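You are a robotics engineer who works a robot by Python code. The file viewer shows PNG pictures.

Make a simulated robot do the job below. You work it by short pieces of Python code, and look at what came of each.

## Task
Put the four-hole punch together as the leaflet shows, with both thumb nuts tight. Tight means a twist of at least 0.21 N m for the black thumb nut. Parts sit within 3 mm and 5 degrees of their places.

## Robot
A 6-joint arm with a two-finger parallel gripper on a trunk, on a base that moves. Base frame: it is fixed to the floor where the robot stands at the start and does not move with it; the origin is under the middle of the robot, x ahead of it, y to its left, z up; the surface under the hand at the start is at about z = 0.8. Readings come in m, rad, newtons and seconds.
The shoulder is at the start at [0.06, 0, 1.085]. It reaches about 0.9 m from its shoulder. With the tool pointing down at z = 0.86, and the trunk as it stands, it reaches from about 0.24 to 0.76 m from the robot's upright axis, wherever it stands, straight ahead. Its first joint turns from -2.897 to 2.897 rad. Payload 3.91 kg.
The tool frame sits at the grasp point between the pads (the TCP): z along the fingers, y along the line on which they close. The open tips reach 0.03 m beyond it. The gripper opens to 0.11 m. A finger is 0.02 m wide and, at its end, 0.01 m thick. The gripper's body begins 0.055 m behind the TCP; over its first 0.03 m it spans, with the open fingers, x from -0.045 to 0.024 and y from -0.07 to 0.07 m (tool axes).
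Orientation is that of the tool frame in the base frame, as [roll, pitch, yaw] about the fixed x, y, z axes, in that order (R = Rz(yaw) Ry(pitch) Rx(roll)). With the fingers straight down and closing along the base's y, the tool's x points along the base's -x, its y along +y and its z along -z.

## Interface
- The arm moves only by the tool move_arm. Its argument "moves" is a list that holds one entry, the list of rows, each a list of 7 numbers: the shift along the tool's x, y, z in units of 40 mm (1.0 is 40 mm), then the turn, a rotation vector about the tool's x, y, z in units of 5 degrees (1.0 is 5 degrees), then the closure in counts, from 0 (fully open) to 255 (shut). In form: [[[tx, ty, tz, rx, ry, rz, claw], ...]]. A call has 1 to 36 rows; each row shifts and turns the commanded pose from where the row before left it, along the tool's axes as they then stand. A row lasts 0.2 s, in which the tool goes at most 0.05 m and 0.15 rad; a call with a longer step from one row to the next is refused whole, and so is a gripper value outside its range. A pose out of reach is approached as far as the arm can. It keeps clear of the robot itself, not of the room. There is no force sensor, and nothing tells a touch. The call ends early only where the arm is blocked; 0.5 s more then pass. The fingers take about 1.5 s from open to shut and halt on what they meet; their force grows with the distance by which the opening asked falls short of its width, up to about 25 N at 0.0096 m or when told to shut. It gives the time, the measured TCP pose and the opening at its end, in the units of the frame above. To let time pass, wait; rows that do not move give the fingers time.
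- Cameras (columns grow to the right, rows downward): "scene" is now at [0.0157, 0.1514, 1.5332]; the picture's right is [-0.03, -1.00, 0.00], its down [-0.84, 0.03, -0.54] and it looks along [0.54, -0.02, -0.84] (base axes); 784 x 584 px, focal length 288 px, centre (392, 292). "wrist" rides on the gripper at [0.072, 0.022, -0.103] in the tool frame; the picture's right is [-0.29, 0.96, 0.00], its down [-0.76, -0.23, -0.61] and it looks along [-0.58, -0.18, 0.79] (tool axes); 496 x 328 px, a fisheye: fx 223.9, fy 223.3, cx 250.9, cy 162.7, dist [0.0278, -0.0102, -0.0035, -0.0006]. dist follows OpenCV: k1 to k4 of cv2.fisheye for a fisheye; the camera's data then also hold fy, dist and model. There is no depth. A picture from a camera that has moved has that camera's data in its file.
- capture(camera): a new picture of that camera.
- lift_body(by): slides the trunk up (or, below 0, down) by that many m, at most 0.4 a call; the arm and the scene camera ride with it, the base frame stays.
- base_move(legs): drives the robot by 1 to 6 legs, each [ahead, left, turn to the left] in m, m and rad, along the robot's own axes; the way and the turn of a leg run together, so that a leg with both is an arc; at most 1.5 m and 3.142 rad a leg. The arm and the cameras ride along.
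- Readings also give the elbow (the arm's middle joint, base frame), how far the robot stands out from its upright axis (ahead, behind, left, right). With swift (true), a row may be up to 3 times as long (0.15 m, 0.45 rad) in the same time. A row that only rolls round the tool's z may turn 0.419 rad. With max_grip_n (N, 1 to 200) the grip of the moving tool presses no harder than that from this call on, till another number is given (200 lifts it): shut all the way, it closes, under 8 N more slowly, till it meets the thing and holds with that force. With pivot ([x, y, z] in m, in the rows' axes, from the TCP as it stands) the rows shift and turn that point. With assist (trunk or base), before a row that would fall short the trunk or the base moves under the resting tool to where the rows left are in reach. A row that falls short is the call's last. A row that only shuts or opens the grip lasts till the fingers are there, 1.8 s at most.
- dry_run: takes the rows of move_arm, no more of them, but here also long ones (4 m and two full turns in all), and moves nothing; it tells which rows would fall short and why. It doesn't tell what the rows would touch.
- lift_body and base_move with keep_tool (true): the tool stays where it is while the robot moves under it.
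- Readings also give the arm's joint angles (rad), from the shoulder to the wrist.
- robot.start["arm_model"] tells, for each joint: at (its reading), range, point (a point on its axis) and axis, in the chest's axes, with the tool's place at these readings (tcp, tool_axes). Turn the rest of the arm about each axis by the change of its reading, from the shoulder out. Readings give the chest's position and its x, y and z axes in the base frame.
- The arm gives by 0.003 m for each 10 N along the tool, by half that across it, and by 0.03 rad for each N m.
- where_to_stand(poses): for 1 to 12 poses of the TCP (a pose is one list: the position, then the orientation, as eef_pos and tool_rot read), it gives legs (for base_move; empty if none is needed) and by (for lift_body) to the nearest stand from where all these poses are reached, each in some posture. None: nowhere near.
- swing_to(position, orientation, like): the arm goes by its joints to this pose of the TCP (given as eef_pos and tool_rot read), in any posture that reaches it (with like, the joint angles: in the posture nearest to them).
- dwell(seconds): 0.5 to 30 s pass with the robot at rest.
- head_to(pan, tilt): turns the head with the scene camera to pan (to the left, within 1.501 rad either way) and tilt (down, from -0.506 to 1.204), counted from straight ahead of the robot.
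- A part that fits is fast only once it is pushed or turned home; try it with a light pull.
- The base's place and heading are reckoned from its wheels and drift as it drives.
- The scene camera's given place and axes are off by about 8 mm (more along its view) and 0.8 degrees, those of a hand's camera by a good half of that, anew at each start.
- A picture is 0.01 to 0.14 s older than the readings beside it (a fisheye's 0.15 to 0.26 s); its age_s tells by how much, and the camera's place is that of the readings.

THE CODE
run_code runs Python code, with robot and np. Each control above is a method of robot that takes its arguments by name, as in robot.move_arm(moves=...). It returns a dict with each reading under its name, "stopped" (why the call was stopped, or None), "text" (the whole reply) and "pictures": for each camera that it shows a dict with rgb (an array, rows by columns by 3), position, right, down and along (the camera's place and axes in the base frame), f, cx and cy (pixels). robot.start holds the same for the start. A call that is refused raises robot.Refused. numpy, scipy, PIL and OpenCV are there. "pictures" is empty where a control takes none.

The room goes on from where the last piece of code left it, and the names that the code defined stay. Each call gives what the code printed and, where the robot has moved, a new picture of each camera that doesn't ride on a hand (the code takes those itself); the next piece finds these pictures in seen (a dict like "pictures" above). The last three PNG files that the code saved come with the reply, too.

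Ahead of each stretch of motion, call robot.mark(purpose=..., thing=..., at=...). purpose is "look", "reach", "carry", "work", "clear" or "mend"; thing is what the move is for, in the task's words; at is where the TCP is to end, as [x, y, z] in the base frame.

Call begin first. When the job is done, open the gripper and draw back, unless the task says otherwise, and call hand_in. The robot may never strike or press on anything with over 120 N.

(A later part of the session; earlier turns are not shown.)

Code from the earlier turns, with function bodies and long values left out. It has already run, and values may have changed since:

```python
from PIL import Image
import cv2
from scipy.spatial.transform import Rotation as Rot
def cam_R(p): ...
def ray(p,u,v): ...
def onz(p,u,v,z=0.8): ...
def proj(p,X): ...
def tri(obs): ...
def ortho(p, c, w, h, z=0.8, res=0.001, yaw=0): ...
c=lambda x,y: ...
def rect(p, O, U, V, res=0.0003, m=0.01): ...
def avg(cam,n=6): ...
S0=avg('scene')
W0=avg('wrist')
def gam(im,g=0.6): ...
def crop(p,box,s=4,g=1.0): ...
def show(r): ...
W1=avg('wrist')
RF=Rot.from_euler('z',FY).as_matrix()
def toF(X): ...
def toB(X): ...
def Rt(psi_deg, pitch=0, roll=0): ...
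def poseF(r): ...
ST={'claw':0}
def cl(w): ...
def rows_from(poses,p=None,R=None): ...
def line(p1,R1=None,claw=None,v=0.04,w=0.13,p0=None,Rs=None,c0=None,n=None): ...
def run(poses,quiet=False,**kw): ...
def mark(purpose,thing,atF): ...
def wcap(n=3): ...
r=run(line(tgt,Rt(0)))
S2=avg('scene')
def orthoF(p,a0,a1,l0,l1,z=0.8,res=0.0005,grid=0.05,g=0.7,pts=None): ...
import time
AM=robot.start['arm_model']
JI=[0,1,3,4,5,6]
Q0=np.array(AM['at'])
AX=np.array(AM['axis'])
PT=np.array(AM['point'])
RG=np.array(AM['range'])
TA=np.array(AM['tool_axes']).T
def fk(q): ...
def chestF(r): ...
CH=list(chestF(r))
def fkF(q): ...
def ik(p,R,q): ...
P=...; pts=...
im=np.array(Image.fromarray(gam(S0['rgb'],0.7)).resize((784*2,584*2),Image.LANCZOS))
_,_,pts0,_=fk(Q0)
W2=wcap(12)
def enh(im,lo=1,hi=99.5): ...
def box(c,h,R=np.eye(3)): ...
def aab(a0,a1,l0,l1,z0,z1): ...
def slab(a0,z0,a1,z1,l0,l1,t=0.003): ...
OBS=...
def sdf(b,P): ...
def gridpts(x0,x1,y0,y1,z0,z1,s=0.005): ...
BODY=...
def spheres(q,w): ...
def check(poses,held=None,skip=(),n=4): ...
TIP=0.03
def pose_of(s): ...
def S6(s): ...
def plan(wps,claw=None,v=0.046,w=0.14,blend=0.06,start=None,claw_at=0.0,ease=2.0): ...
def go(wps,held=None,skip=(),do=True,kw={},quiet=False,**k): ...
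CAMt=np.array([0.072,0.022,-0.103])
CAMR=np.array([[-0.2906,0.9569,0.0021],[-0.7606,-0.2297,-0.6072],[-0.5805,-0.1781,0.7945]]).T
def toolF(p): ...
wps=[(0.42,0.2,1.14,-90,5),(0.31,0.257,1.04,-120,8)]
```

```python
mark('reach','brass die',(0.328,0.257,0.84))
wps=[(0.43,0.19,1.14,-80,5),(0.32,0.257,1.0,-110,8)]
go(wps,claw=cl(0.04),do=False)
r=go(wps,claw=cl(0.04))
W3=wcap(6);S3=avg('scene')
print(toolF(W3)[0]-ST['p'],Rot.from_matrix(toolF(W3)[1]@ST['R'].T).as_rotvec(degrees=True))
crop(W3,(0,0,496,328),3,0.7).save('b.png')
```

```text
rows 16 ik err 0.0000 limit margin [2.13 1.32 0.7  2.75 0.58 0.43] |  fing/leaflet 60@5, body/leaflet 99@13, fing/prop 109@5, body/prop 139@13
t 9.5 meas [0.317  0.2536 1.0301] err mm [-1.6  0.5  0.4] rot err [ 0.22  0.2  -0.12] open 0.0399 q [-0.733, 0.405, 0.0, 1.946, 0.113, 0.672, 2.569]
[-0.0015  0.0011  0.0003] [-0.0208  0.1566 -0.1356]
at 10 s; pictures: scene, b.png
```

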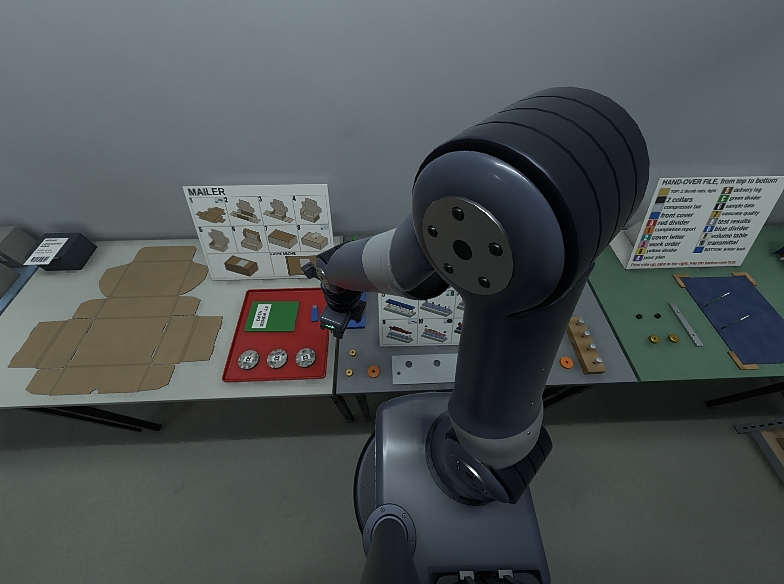

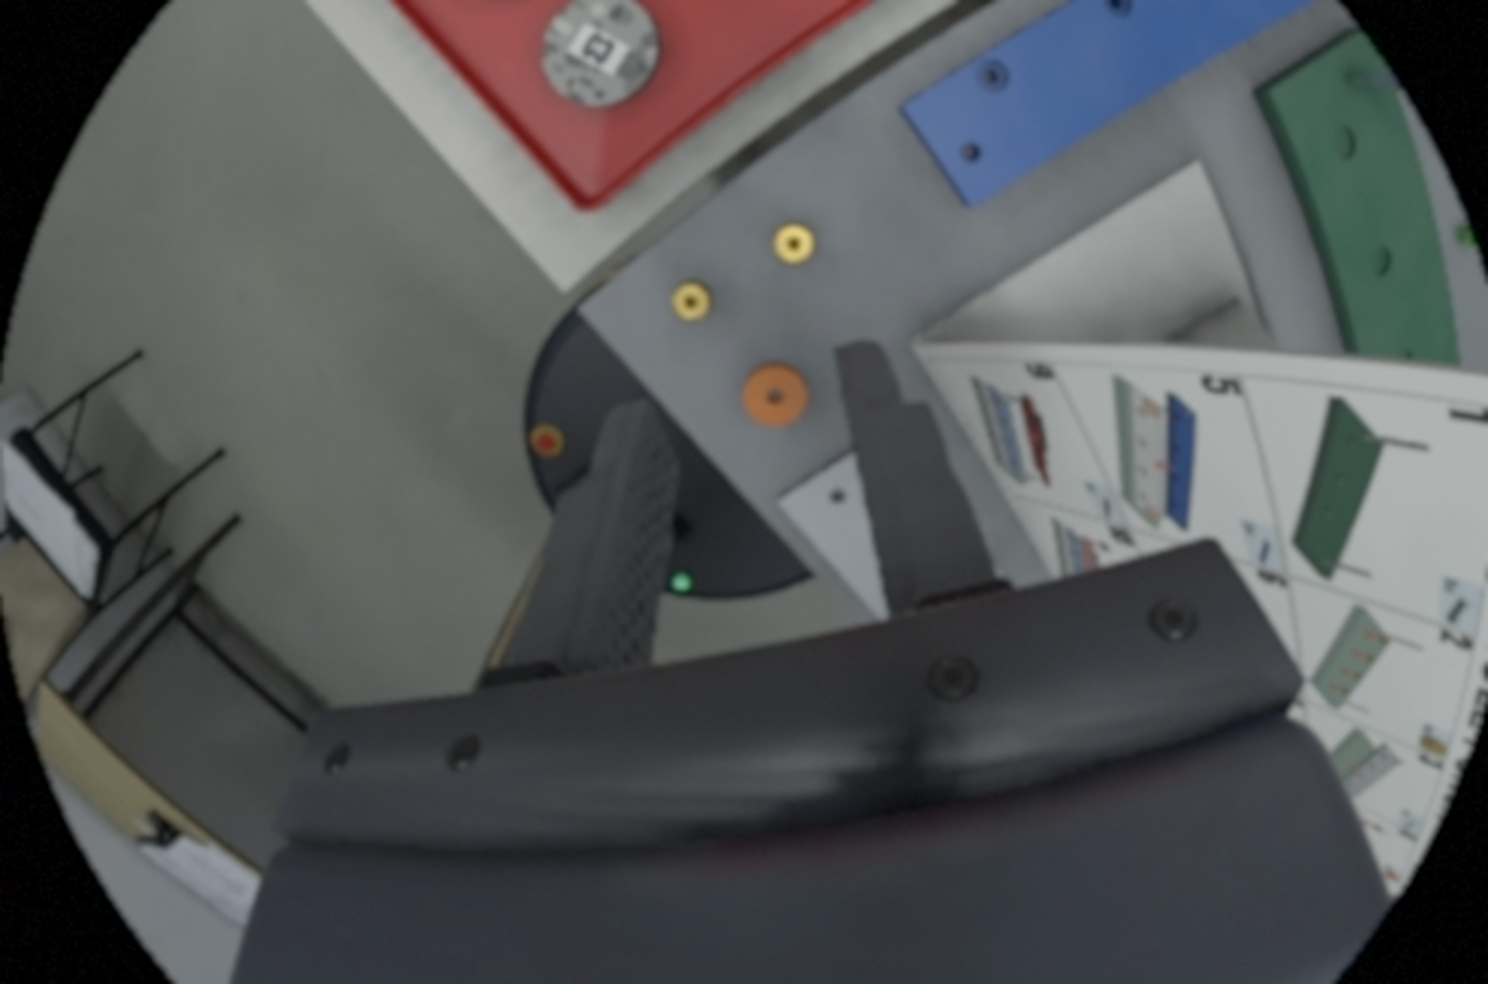

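```python
def over(p,curves,box=(0,0,496,328),s=3,g=0.7,en=False):
    im=crop(p,box,s,g)
    if en: im=enh(im)
    im=np.array(im)
    for i,cv in enumerate(curves):
        u=(proj(p,toB(np.atleast_2d(cv)))-np.array(box[:2])+0.5)*s-0.5
        col=[(255,0,255),(0,255,255),(255,255,0),(255,0,0)][i%4]
        for x in u: cv2.circle(im,(int(round(x[0])),int(round(x[1]))),1,col,-1)
    return Image.fromarray(im)
cs=[np.linspace([0.14,0.175,0.3],[0.14,0.175,0.98],69),np.linspace([0.165,0.0,0.3],[0.165,0.0,0.98],69)]
t=np.linspace(0,2*np.pi,200)
cs.append(np.c_[0.296*np.cos(t),0.296*np.sin(t),np.full(200,0.25)])
cs.append(np.array([[0.14,0.175,z] for z in (0.7,0.8,0.9,0.98)]))
over(W3,cs,(100,80,360,300),6,0.5).save('a.png')
print(proj(W3,toB(cs[3])))
```

```text
[[215.7696 153.1024]
 [206.2956 177.5523]
 [192.9221 213.6057]
 [178.3871 255.2268]]
at 10 s; pictures: a.png
```

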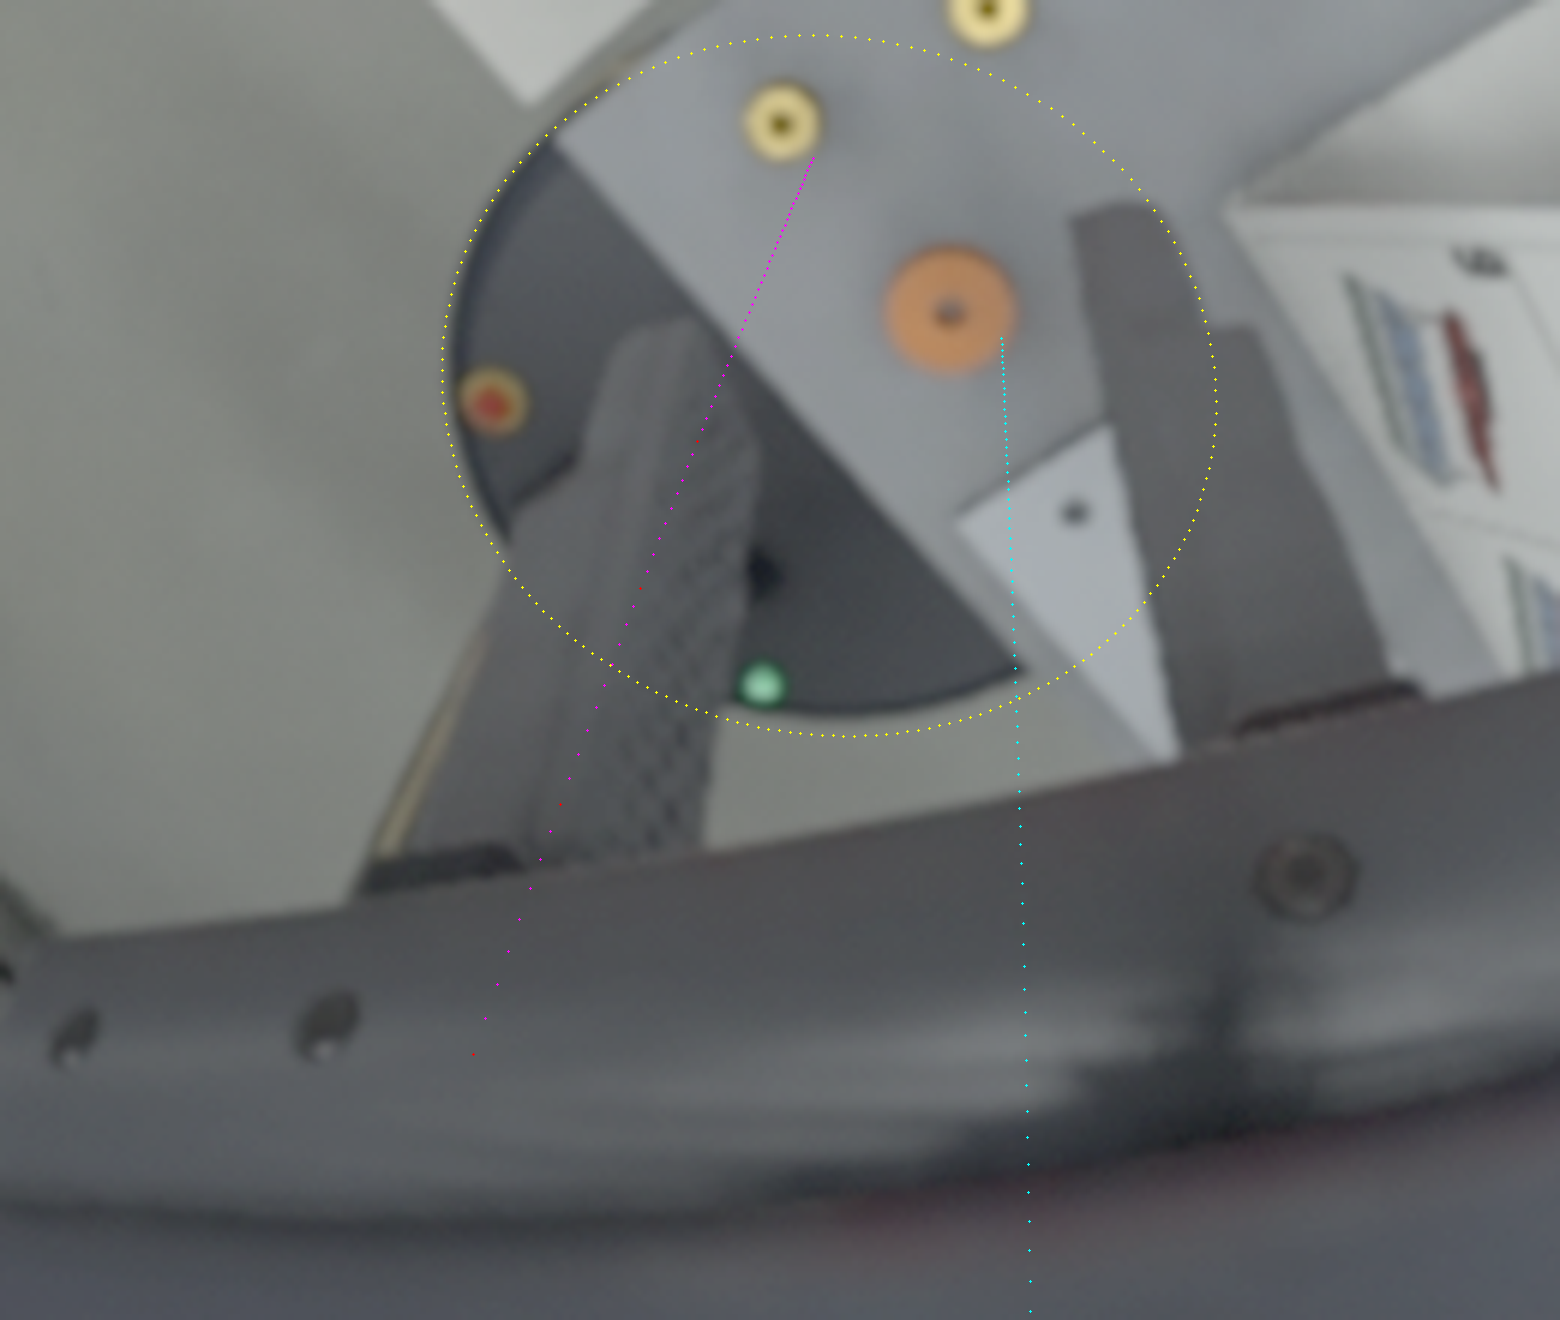

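```python
def fp(z): 
    P=[(-0.25,0.175),(0.14,0.175),(0.165,0),(0.14,-0.175),(-0.25,-0.175)]
    return np.vstack([np.linspace([*a,z],[*b,z],60) for a,b in zip(P,P[1:])])
over(W3,[fp(0.6),fp(0.7),fp(0.8),fp(0.87)],(40,100,340,300),5,0.5).save('a.png')
crop(S3,(330,370,600,584),5,0.5).save('b.png')
```

```text
at 10 s; pictures: a.png, b.png
```

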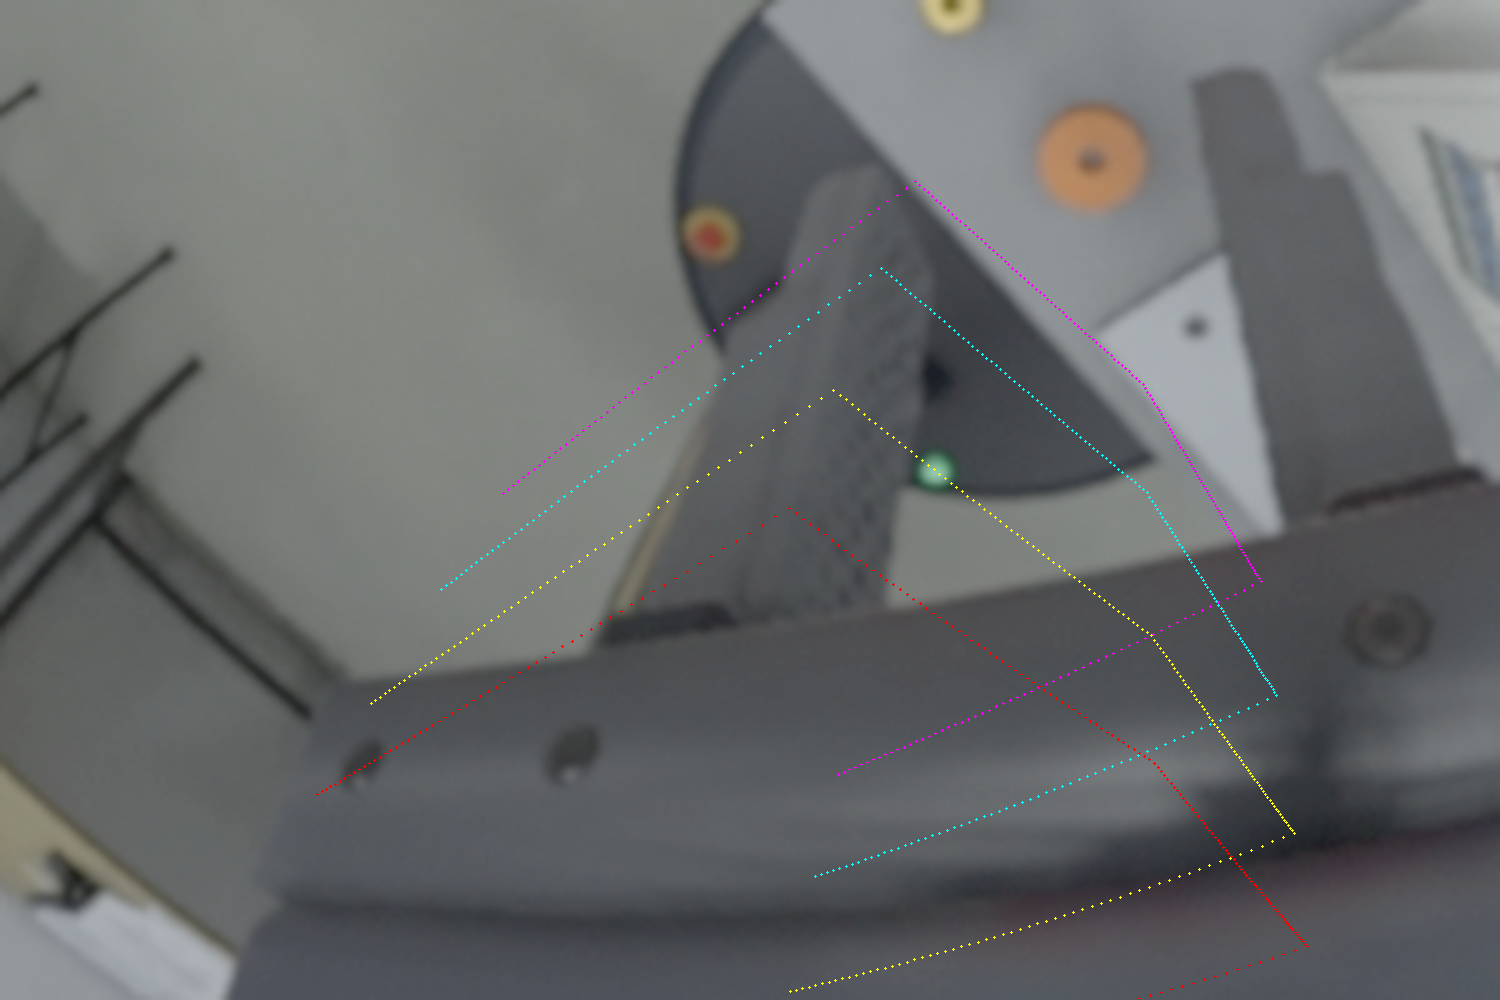

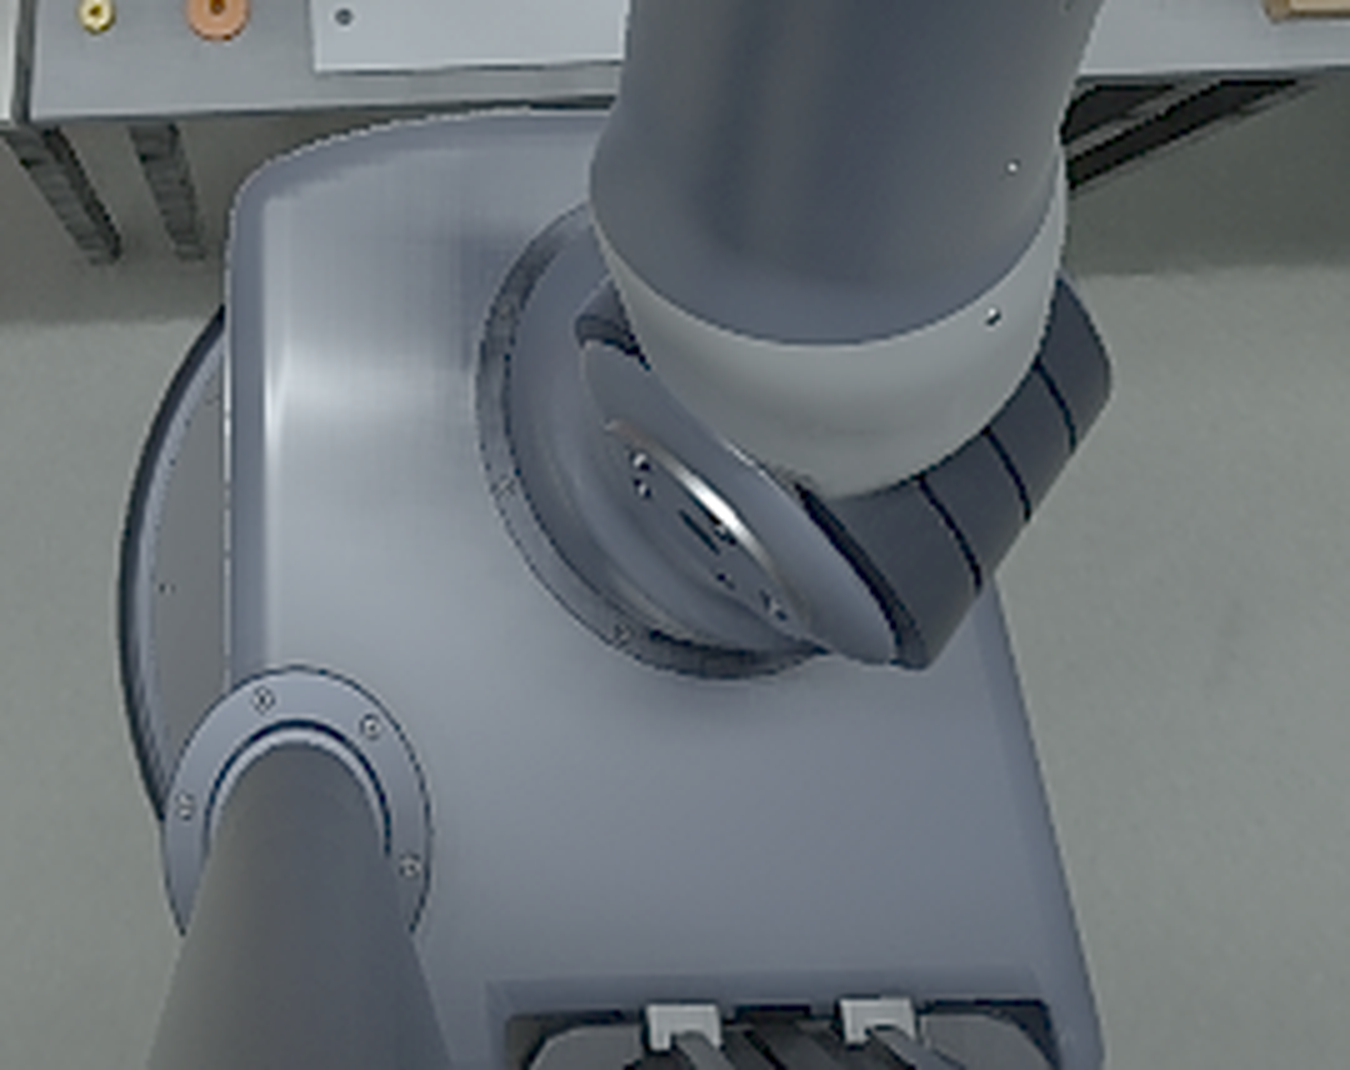

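```python
for adv in (0.02,0.03,0.04,0.05):
  for psi in (90,-90):
    poses=[(*pose_of(S6((0.30,0.0,1.0,0,0))),cl(0.095)),(*pose_of(S6((0.281-adv,-0.027,0.95,psi,0))),cl(0.095)),(*pose_of(S6((0.281-adv,-0.027,0.808,psi,0))),cl(0.095))]
    print(adv,psi,robot.dry_run(moves=[rows_from(poses)])['text'])
c0=CH[0].copy()
for adv in (0.0,0.025,0.04):
  CH[0]=c0+[adv,0,0]
  for s in [(0.637,0.148,0.828,-120,8),(0.648,-0.092,0.828,90,20),(0.757,-0.19,0.811,150,20),(0.757,-0.19,0.811,-10,-20),(0.757,-0.19,0.811,-30,-20),(0.757,-0.19,0.811,-15,-15)]:
    print(adv,s,end=' '); check([(*pose_of(S6(s)),cl(0.035))])
CH[0]=c0
```

```text
0.02 90 every row is in reach
0.02 -90 every row is in reach
0.03 90 every row is in reach
0.03 -90 every row is in reach
0.04 90 would fall short: row 3 (row 3: the arm would meet the robot's body; short by 0.083 m and 0.0 rad; the last pose is in reach with the trunk moved by -0.1 m; with assist the robot looks for a place from which the rows are in reach)
0.04 -90 would fall short: row 3 (row 3: the arm would meet the robot's body; short by 0.083 m and 0.0 rad; the last pose is in reach with the trunk moved by -0.1 m; with assist the robot looks for a place from which the rows are in reach)
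0.05 90 would fall short: row 3 (row 3: the arm would meet the robot's body; short by 0.084 m and 0.0 rad; the last pose is in reach with the trunk moved by -0.1 m; with assist the robot looks for a place from which the rows are in reach)
0.05 -90 would fall short: row 3 (row 3: the arm would meet the robot's body; short by 0.084 m and 0.0 rad; the last pose is in reach with the trunk moved by -0.1 m; with assist the robot looks for a place from which the rows are in reach)
0.0 (0.637, 0.148, 0.828, -120, 8) rows 1 ik err 0.0000 limit margin [2.66 0.84 1.01 2.72 1.22 0.8 ] |  body/studL 20@0, fore/leaflet 25@0, fing/studL 25@0, cam/studL 30@0
0.0 (0.648, -0.092, 0.828, 90, 20) rows 1 ik err 0.0000 limit margin [ 2.84  0.78  0.92  2.43  1.06 -1.95] |  fing/studR 12@0, fore/leaflet 28@0, body/studR 28@0, cam/studR 52@0
0.0 (0.757, -0.19, 0.811, 150, 20) rows 1 ik err 0.0000 limit margin [ 2.62  0.59  0.54  2.72  1.24 -0.51] |  fore/leaflet 8@0, body/studR 9@0, cam/wall 17@0, body/wall 24@0
0.0 (0.757, -0.19, 0.811, -10, -20) rows 1 ik err 0.0000 limit margin [2.58 0.6  0.56 2.81 1.27 2.86] |  fore/leaflet 6@0, body/studR 13@0, cam/studR 14@0, body/handle 18@0
0.0 (0.757, -0.19, 0.811, -30, -20) rows 1 ik err 0.0000 limit margin [2.62 0.59 0.54 2.72 1.24 2.63] |  cam/studR -15@0, body/wall 7@0, fore/leaflet 8@0, body/studR 24@0
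0.0 (0.757, -0.19, 0.811, -15, -15) rows 1 ik err 0.0000 limit margin [2.59 0.54 0.41 2.86 1.09 2.99] |  cam/studR -2@0, fore/leaflet 3@0, body/wall 14@0, body/handle 21@0
0.025 (0.637, 0.148, 0.828, -120, 8) rows 1 ik err 0.0000 limit margin [2.65 0.89 1.12 2.71 1.28 0.81] |  body/studL 20@0, fing/studL 25@0, cam/studL 30@0, fore/leaflet 31@0
0.025 (0.648, -0.092, 0.828, 90, 20) rows 1 ik err 0.0000 limit margin [ 2.84  0.83  1.04  2.4   1.13 -1.99] |  fing/studR 12@0, body/studR 28@0, fore/leaflet 37@0, cam/studR 52@0
0.025 (0.757, -0.19, 0.811, 150, 20) rows 1 ik err 0.0000 limit margin [ 2.61  0.66  0.71  2.71  1.34 -0.51] |  body/studR 9@0, cam/wall 17@0, body/wall 24@0, flange/studR 25@0
0.025 (0.757, -0.19, 0.811, -10, -20) rows 1 ik err 0.0000 limit margin [2.57 0.67 0.72 2.79 1.36 2.83] |  body/studR 13@0, cam/studR 14@0, body/handle 18@0, fore/leaflet 23@0
0.025 (0.757, -0.19, 0.811, -30, -20) rows 1 ik err 0.0000 limit margin [2.61 0.66 0.71 2.71 1.34 2.63] |  cam/studR -15@0, body/wall 7@0, body/studR 24@0, flange/studR 25@0
0.025 (0.757, -0.19, 0.811, -15, -15) rows 1 ik err 0.0000 limit margin [2.58 0.63 0.6  2.85 1.2  2.98] |  cam/studR -2@0, body/wall 14@0, body/handle 21@0, fore/leaflet 24@0
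0.04 (0.637, 0.148, 0.828, -120, 8) rows 1 ik err 0.0000 limit margin [2.64 0.91 1.19 2.7  1.32 0.81] |  body/studL 20@0, fing/studL 25@0, cam/studL 30@0, fore/leaflet 34@0
0.04 (0.648, -0.092, 0.828, 90, 20) rows 1 ik err 0.0000 limit margin [ 2.84  0.86  1.11  2.39  1.16 -2.01] |  fing/studR 12@0, body/studR 28@0, fore/leaflet 42@0, cam/studR 52@0
0.04 (0.757, -0.19, 0.811, 150, 20) rows 1 ik err 0.0000 limit margin [ 2.61  0.7   0.8   2.71  1.39 -0.52] |  body/studR 9@0, cam/wall 17@0, body/wall 24@0, flange/studR 25@0
0.04 (0.757, -0.19, 0.811, -10, -20) rows 1 ik err 0.0000 limit margin [2.56 0.71 0.81 2.79 1.41 2.82] |  body/studR 13@0, cam/studR 14@0, body/handle 18@0, body/wall 28@0
0.04 (0.757, -0.19, 0.811, -30, -20) rows 1 ik err 0.0000 limit margin [2.61 0.7  0.8  2.71 1.39 2.62] |  cam/studR -15@0, body/wall 7@0, body/studR 24@0, flange/studR 25@0
0.04 (0.757, -0.19, 0.811, -15, -15) rows 1 ik err 0.0000 limit margin [2.57 0.67 0.7  2.85 1.25 2.97] |  cam/studR -2@0, body/wall 14@0, body/handle 21@0, body/studR 29@0
at 10 s; pictures: scene
```

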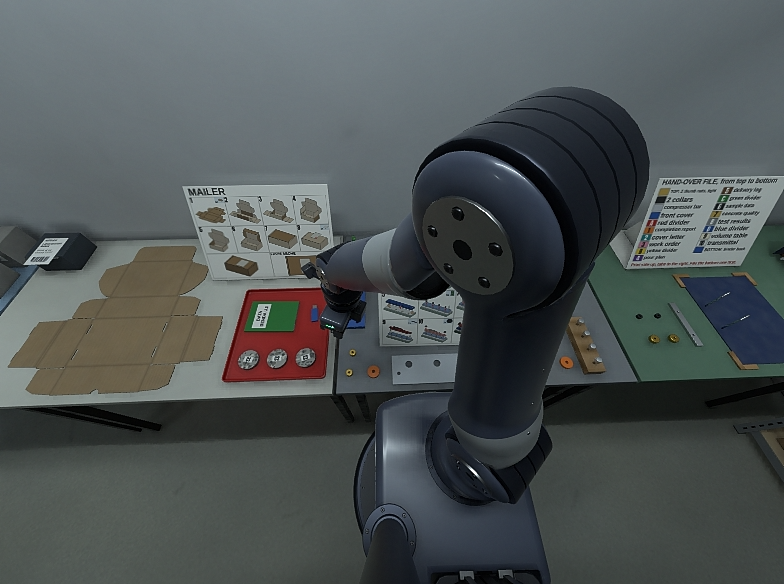

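```python
def camT(t=CAMt,R=CAMR):
    return dict(position=t,right=R[:,0],down=R[:,1],along=R[:,2],f=223.9,fy=223.3,cx=250.9,cy=162.7,dist=W2['dist'],model='fisheye')
def overT(p,w,box,s=10,cam=None):
    cam=cam or camT()
    im=np.array(enh(crop(p,box,s,0.6)))
    for sg in (1,-1):
        P=np.array([[0.01,w/2,0.03],[-0.01,w/2,0.03],[-0.01,w/2+0.01,0.03],[0.01,w/2+0.01,0.03],[0.01,w/2,0.03],[0.01,w/2,-0.05],[-0.01,w/2,-0.05],[-0.01,w/2,0.03]])*[1,sg,1]
        for a,b in zip(P,P[1:]):
            for x in (proj(cam,np.linspace(a,b,20))-np.array(box[:2])+0.5)*s-0.5: cv2.circle(im,(int(x[0]),int(x[1])),1,(255,0,255),-1)
    return Image.fromarray(im)
overT(W2,0.1098,(110,85,430,235),5).save('a.png')
overT(W3,0.0399,(160,100,340,235),8).save('b.png')
overT(W0,0.1098,(110,85,430,235),5).save('c.png')
```

```text
at 10 s; pictures: a.png, b.png, c.png
```

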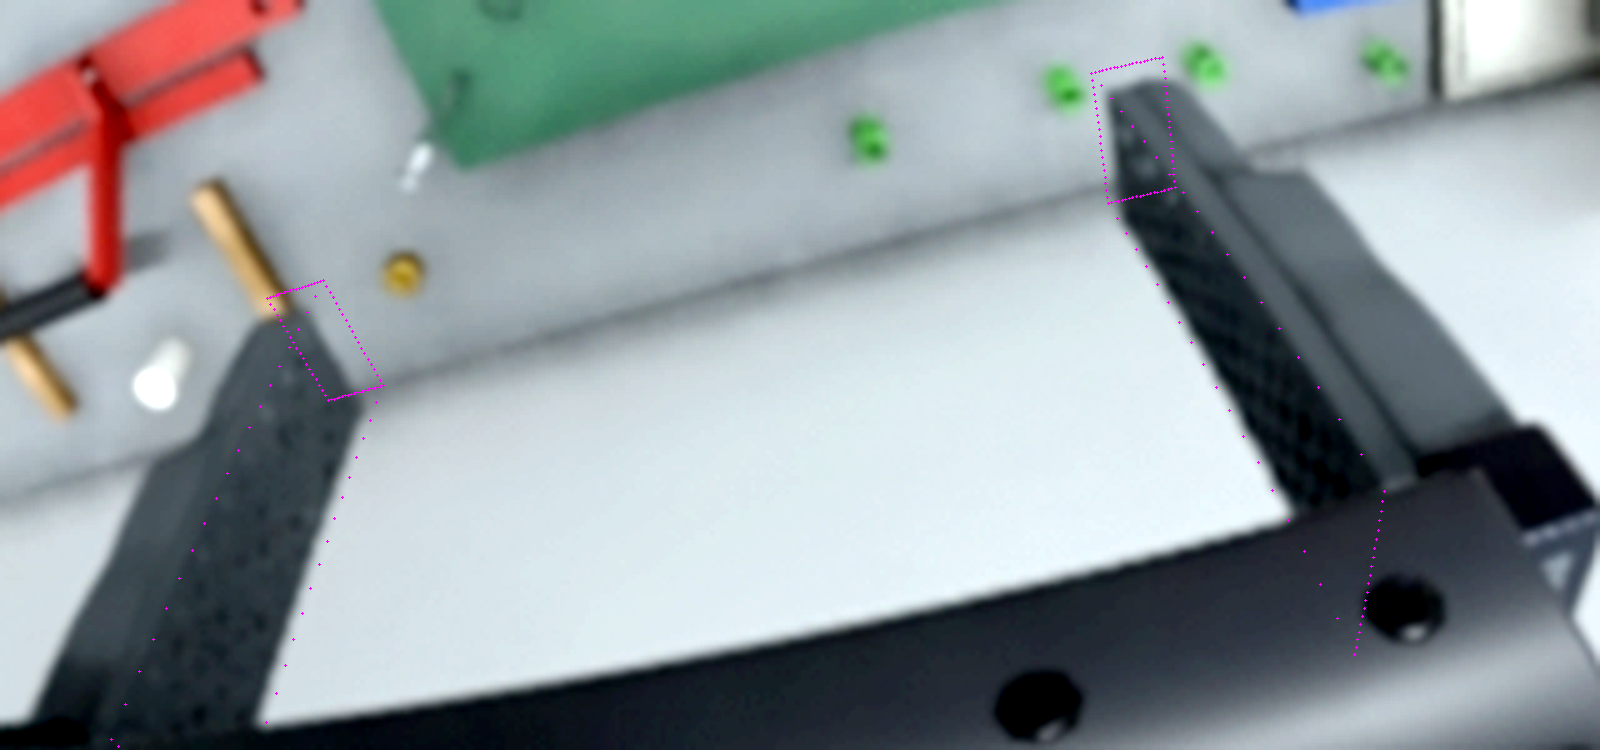

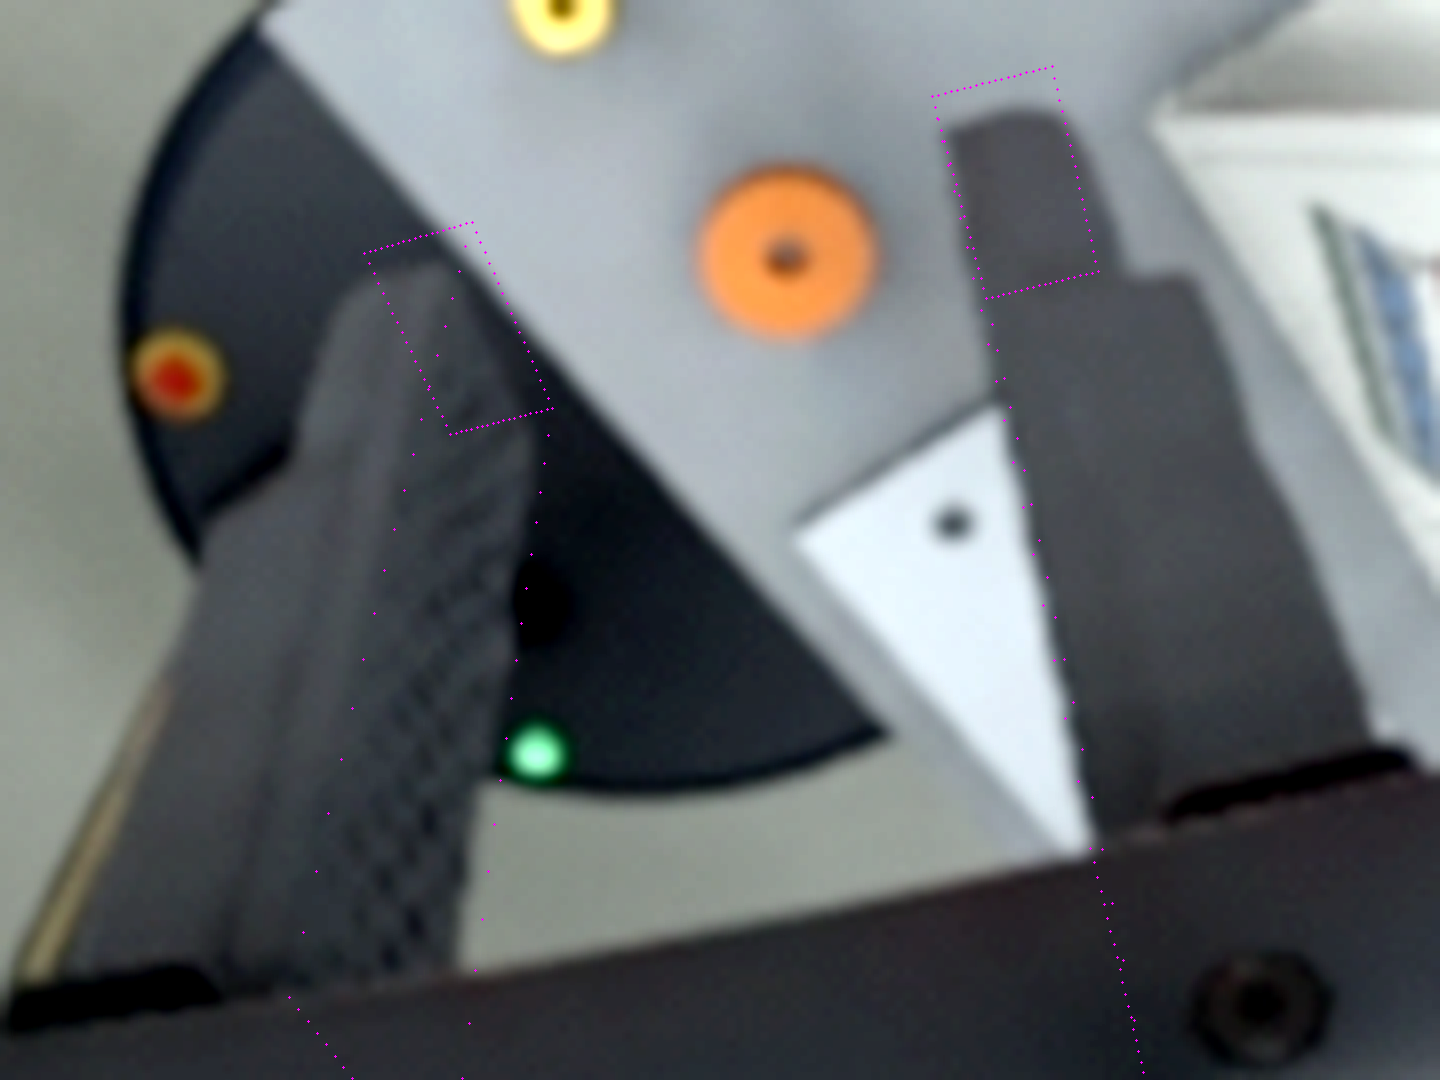

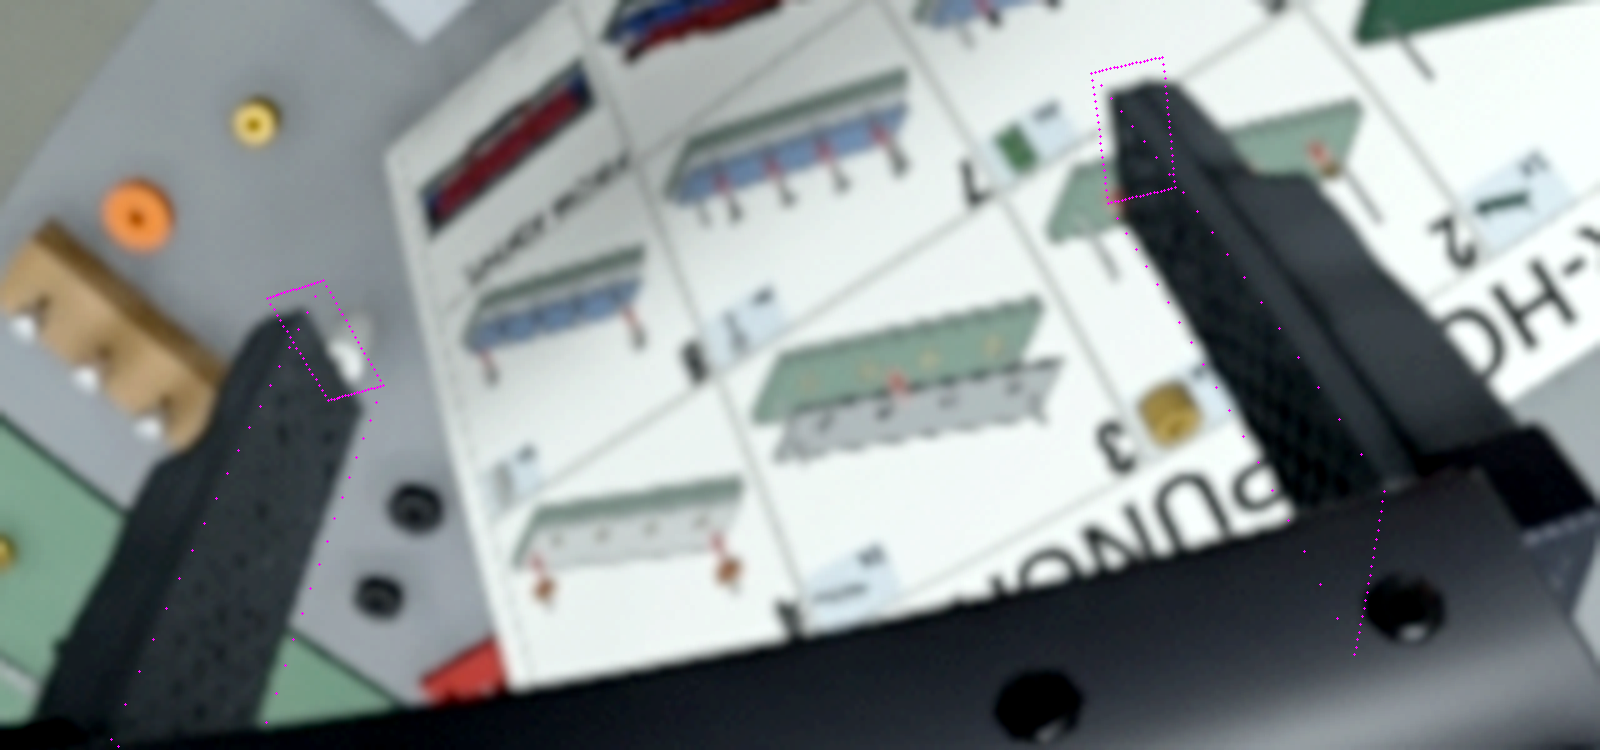

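```python
from scipy.optimize import least_squares
from scipy.ndimage import gaussian_filter
DIST=np.array(W2['dist'])
def camrays(u,v):
    x=(u-250.9)/223.9;y=(v-162.7)/223.3;td=np.hypot(x,y);th=td.copy();k=DIST
    for _ in range(6):
        t2=th*th; th=th-(th*(1+t2*(k[0]+t2*(k[1]+t2*(k[2]+t2*k[3]))))-td)/(1+t2*(3*k[0]+t2*(5*k[1]+t2*(7*k[2]+t2*9*k[3]))))
    s=np.sin(th)/np.maximum(td,1e-9); return np.stack([x*s,y*s,np.cos(th)],-1)
def cproj(c):
    r=np.hypot(c[...,0],c[...,1]); th=np.arctan2(r,c[...,2]); k=DIST;t2=th*th
    s=th*(1+t2*(k[0]+t2*(k[1]+t2*(k[2]+t2*k[3]))))/np.maximum(r,1e-12)
    return np.stack([250.9+223.9*s*c[...,0],162.7+223.3*s*c[...,1]],-1)
HE={'t':CAMt.copy(),'R':Rot.from_matrix(CAMR).as_matrix()}
def vtool(p):   # best tool pose of a view in F
    return p['tool'] if 'tool' in p else toolF(p)
def vcam(p,frame='F'):
    if frame=='T': return HE['t'],HE['R']
    P,R=vtool(p); return P+R@HE['t'],R@HE['R']
def pj(p,X,frame='F'):
    o,R=vcam(p,frame); return cproj((np.asarray(X,float)-o)@R)
def bp(p,u,v,z):
    o,R=vcam(p); d=R@camrays(np.array(float(u)),np.array(float(v))); return o+d*(z-o[2])/d[2]
def ivl(o,d,sh):
    # sh: ('c',x,y,z0,z1,r) or ('b',x0,x1,y0,y1,z0,z1); returns t0,t1,face0,face1
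    def sl(i,a,b):
        di=np.where(np.abs(d[:,i])<1e-9,1e-9,d[:,i]); ta=(a-o[i])/di;tb=(b-o[i])/di; return np.minimum(ta,tb),np.maximum(ta,tb)
    if sh[0]=='c':
        _,x,y,z0,z1,r=sh; za,zb=sl(2,z0,z1); ox,oy=o[0]-x,o[1]-y
        A=d[:,0]**2+d[:,1]**2+1e-12;B=ox*d[:,0]+oy*d[:,1];D=B*B-A*(ox*ox+oy*oy-r*r)
        s=np.sqrt(np.maximum(D,0));ca=np.where(D>0,(-B-s)/A,np.inf);cb=np.where(D>0,(-B+s)/A,-np.inf)
        return np.maximum(za,ca),np.minimum(zb,cb),(ca>za)*1,(cb<zb)*1
    _,x0,x1,y0,y1,z0,z1=sh; za,zb=sl(2,z0,z1);xa,xb=sl(0,x0,x1);ya,yb=sl(1,y0,y1)
    a=np.stack([za,xa,ya]);b=np.stack([zb,xb,yb]); return a.max(0),b.min(0),a.argmax(0),b.argmin(0)
def cast(o,d,solids):
    # solids: list of (outer,[holes],origin,R); returns label, nx, ny
    N=len(d);T=np.full(N,np.inf);L=np.zeros(N,int);nx=np.zeros(N);ny=np.zeros(N);base=1
    for outer,holes,O,R in solids:
        oo=(o-O)@R;dd=d@R
        t0,t1,f0,_=ivl(oo,dd,outer); ok=(t0<t1)&(t1>0); t=np.where(ok,t0,0.);lab=base+f0; which=np.full(N,-1); side=f0==1
        H=[ivl(oo,dd,h) for h in holes]
        for _ in range(2 if len(holes)>1 else 1):
            for k,(h0,h1,_,g1) in enumerate(H):
                m=ok&(h0<=t+1e-9)&(h1>t+1e-9); t=np.where(m,h1,t); lab=np.where(m,base+3+2*k+np.minimum(g1,1),lab); which=np.where(m,k,which); side=np.where(m,g1==1,side)
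        hit=ok&(t<t1-1e-9)&(t<T); T=np.where(hit,t,T);L=np.where(hit,lab,L)
        nx[hit]=0;ny[hit]=0
        for k,sh in [(-1,outer)]+list(enumerate(holes)):
            if sh[0]=='c':
                m=hit&(which==k)&side
                nx[m]=(oo[0]+t[m]*dd[m,0]-sh[1])/sh[5];ny[m]=(oo[1]+t[m]*dd[m,1]-sh[2])/sh[5]
        base+=3+2*len(holes)
    return L,nx,ny
def fingmask(w,shape=(328,496),grow=2.5):
    m=np.zeros(shape,np.uint8)
    for sg in (1,-1):
        for bx in ((-0.0095,0.0095,w/2,w/2+0.0105,-0.055,0.03),(-0.0105,0.0105,w/2+0.004,w/2+0.021,-0.055,0.008)):
            u=cproj((gridpts(*bx)*[1,sg,1]-HE['t'])@HE['R']); cv2.fillConvexPoly(m,cv2.convexHull(np.round(u*16).astype(np.int32)),1,shift=4)
    cv2.fillPoly(m,[np.array([[0,260],[105,229],[200,222],[300,204],[405,177],[434,226],[496,328],[0,328]],np.int32)],1)
    from scipy.ndimage import distance_transform_edt as edt
    m=edt(m==0)>grow
    vv,uu=np.mgrid[:328,:496]; return m&(np.hypot(uu-250.9,vv-162.7)<243)
class Win:
    def __init__(s,p,pts,frame='F',pad=5,w=None,ss=5,mask=None):
        s.p=p;s.frame=frame;s.ss=ss
        u=pj(p,pts,frame); lo=np.floor(u.min(0)-pad-3).astype(int);hi=np.ceil(u.max(0)+pad+4).astype(int)
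        s.box=(lo[0],lo[1],hi[0],hi[1]);s.W,s.H=hi-lo
        rs=np.random.RandomState(0)
        vv,uu=np.mgrid[:s.H*ss,:s.W*ss].astype(float)
        uu+=rs.uniform(-.5,.5,uu.shape);vv+=rs.uniform(-.5,.5,uu.shape)
        s.d=camrays((uu+.5)/ss-.5+lo[0],(vv+.5)/ss-.5+lo[1]).reshape(-1,3)
        full=fingmask(p['w'] if w is None else w)
        if mask is not None: full=full&mask
        hm=np.zeros((328,496),np.uint8); cv2.fillConvexPoly(hm,cv2.convexHull(np.round(u).astype(np.int32)),1)
        hm=cv2.dilate(hm,cv2.getStructuringElement(cv2.MORPH_ELLIPSE,(2*pad+1,2*pad+1)))
        cut=lambda a:np.array(Image.fromarray(a).crop(s.box))
        s.m=cut((full&(hm>0)).astype(np.uint8))>0; s.im=cut(p['rgb']).astype(float)
        y,x=np.mgrid[:s.H,:s.W]; s.x=(x-s.W/2)/(s.W/2);s.y=(y-s.H/2)/(s.H/2)
    def res(s,solids,sig=1.15,full=False):
        o,R=vcam(s.p,s.frame); L,nx,ny=cast(o,s.d@R.T,solids)
        dn=lambda a:cv2.GaussianBlur(cv2.resize(a.astype(np.float32).reshape(s.H*s.ss,s.W*s.ss),(s.W,s.H),interpolation=cv2.INTER_AREA),(0,0),sig,borderType=cv2.BORDER_REPLICATE)
        B=[np.ones((s.H,s.W))];reg=[1e-6]
        for l in np.unique(L):
            m=L==l;b=dn(m);B.append(b);reg.append(0.02)
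            if np.abs(nx[m]).max()>0: B+=[dn(m*nx),dn(m*ny),dn(m*(nx*nx-ny*ny)),dn(m*2*nx*ny)];reg+=[0.15,0.15,0.4,0.4]
            else: B+=[b*s.x,b*s.y];reg+=[0.3,0.3]
        B=np.stack(B,-1);A=B[s.m];Y=s.im[s.m]
        co=np.linalg.solve(A.T@A+np.diag(np.array(reg)**2),A.T@Y)
        if full: return B@co
        return (A@co-Y).ravel()
def lm(f,x0,steps,it=12,c=6.0):
    x=np.array(x0,float);steps=np.array(steps,float);r=f(x);rho=lambda r:np.sum(np.sqrt(1+(r/c)**2));lam=1e-3
    for _ in range(it):
        J=np.array([(f(x+e*steps)-f(x-e*steps))/2 for e in np.eye(len(x))]).T
        w=1/np.sqrt(1+(r/c)**2);H=J.T@(J*w[:,None]);g=J.T@(w*r);done=True
        for _ in range(5):
            dx=-np.linalg.solve(H+lam*np.diag(np.diag(H))+1e-9*np.eye(len(x)),g); dx*=min(1,8/np.abs(dx).max()); r2=f(x+dx*steps)
            if rho(r2)<rho(r): x=x+dx*steps;r=r2;lam/=3;done=np.abs(dx).max()<0.05;break
            lam=max(lam*10,0.01)
        if done: break
    return x,np.sqrt(np.mean(r**2))
VIS=[]
def fit(wins,model,par,free,sig=1.15,steps={},it=14,vis=True,name=''):
    par=dict(par);par.setdefault('sig',sig)
    st=[steps.get(k,0.05 if k=='sig' else 0.00015) for k in free]
    def f(x):
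        q=dict(par);q.update(zip(free,x));so=model(q); return np.concatenate([w.res(so,q['sig']) for w in wins])
    x,rms=lm(f,[par[k] for k in free],st,it);par.update(zip(free,x));par['rms']=rms
    if vis:
        for w in wins:
            syn=w.res(model(par),par['sig'],True); lo,hi=np.percentile(w.im[w.m],[0.5,99.5]); n=lambda a:np.clip((a-lo)/(hi-lo)*235+10,0,255)
            VIS.append(np.vstack([n(w.im),n(syn)*np.where(w.m,1,.4)[...,None],np.clip(128+5*(w.im-syn)*w.m[...,None],0,255)]).astype(np.uint8))
    print(name,' '.join('%s=%.4f'%(k,par[k]) if abs(par[k])>0.1 else '%s=%.5f'%(k,par[k]) for k in free),'rms %.2f'%rms); return par
def flush(fn='v.png',H=660):
    ims=[Image.fromarray(a) for a in VIS];ims=[i.resize((max(1,int(i.width*H/i.height)),H),Image.BICUBIC) for i in ims];VIS.clear()
    rows=[[]]
    for i in ims:
        if sum(j.width+4 for j in rows[-1])+i.width>1700: rows.append([])
        rows[-1].append(i)
    o=Image.new('RGB',(max(sum(j.width+4 for j in r) for r in rows),(H+4)*len(rows)))
    for k,r in enumerate(rows):
        x=0
        for i in r: o.paste(i,(x,k*(H+4)));x+=i.width+4
    o.save(fn)
Z3=np.zeros(3);I3=np.eye(3)
def circ(x,y,z,r,n=24): t=np.linspace(0,2*np.pi,n,endpoint=False); return np.c_[x+r*np.cos(t),y+r*np.sin(t),np.full(n,z)]
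def cylpts(x,y,z0,z1,r): return np.vstack([circ(x,y,z0,r),circ(x,y,z1,r)])
def m_tube(q): return [(('c',q['x'],q['y'],q['z']-q['h'],q['z'],q['R']),[('c',q['x'],q['y'],q['z']-1,q['z']+1,q['r'])],Z3,I3)]
def m_pocket(q): return [(('b',-2,2,-2,2,q['z']-0.1,q['z']),[('c',q['x'],q['y'],q['z']-q['h'],q['z']+1,q['R'])],Z3,I3)]
def m_cbore(q): return [(('b',-2,2,-2,2,q['z']-q['H'],q['z']),[('c',q['x'],q['y'],q['z']-q['h'],q['z']+1,q['R']),('c',q['x'],q['y'],q['z']-1,q['z']+1,q['r'])],Z3,I3)]
for p_,w_ in ((W0,0.1098),(W1,0.1098),(W2,0.1098),(W3,0.0399)): p_['w']=w_
t0=time.time()
def fit1(p,uv,model,par,free=('x','y'),pad=4,name='',**k):
    q=dict(par)
    if uv is not None: X=bp(p,*uv,par['z']);q.update(x=X[0],y=X[1])
    zl=q['z']-(q['h'] if model is m_tube else 0)
    return fit([Win(p,cylpts(q['x'],q['y'],zl,q['z'],q['R']),pad=pad)],model,q,list(free),name=name,**k)
DIE=dict(z=0.819,h=0.012,R=0.009,r=0.003)
a=fit1(W3,(793/3,243/3),m_tube,DIE,('x','y','R','r','sig'),name='D1')
a=fit1(W3,(690/3,301/3),m_tube,DIE,('x','y','R','r','sig','h'),name='D2')
a=fit1(W3,(775/3,397/3),m_tube,dict(z=0.812,h=0.005,R=0.017,r=0.004),('x','y','R','r','sig','h'),name='S1')
a=fit1(W3,(971/3,152/3),m_pocket,dict(z=0.82,h=0.012,R=0.004),('x','y','R','h'),name='bsN')
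a=fit1(W3,(993/3,75/3),m_cbore,dict(z=0.82,h=0.003,R=0.007,r=0.003,H=0.012),('x','y','R','h','r'),name='bp1')
a=fit1(W3,(1343/3,143/3),m_pocket,dict(z=0.825,h=0.008,R=0.0095),('x','y','R','h'),name='P1')
a=fit1(W2,(988/3,143/3),m_pocket,dict(z=0.825,h=0.008,R=0.0095),('x','y','R','h'),name='P1')
flush();print(time.time()-t0)
```

```text
D1 x=0.3312 y=0.2575 R=0.00874 r=0.00293 sig=0.9289 rms 5.15
D2 x=0.2736 y=0.2638 R=0.00865 r=0.00288 sig=0.9109 h=0.01554 rms 4.16
S1 x=0.2754 y=0.1965 R=0.01706 r=0.00360 sig=1.2777 h=0.00699 rms 2.63
bsN x=0.4254 y=0.2473 R=0.00448 h=0.00845 rms 0.87
bp1 x=0.4541 y=0.2727 R=0.00830 h=0.00319 r=0.00412 rms 3.29
P1 x=0.6346 y=0.1517 R=0.00980 h=0.00287 rms 0.84
P1 x=0.6369 y=0.1475 R=0.00973 h=0.00610 rms 0.62
6.518913507461548
at 10 s; pictures: v.png
```

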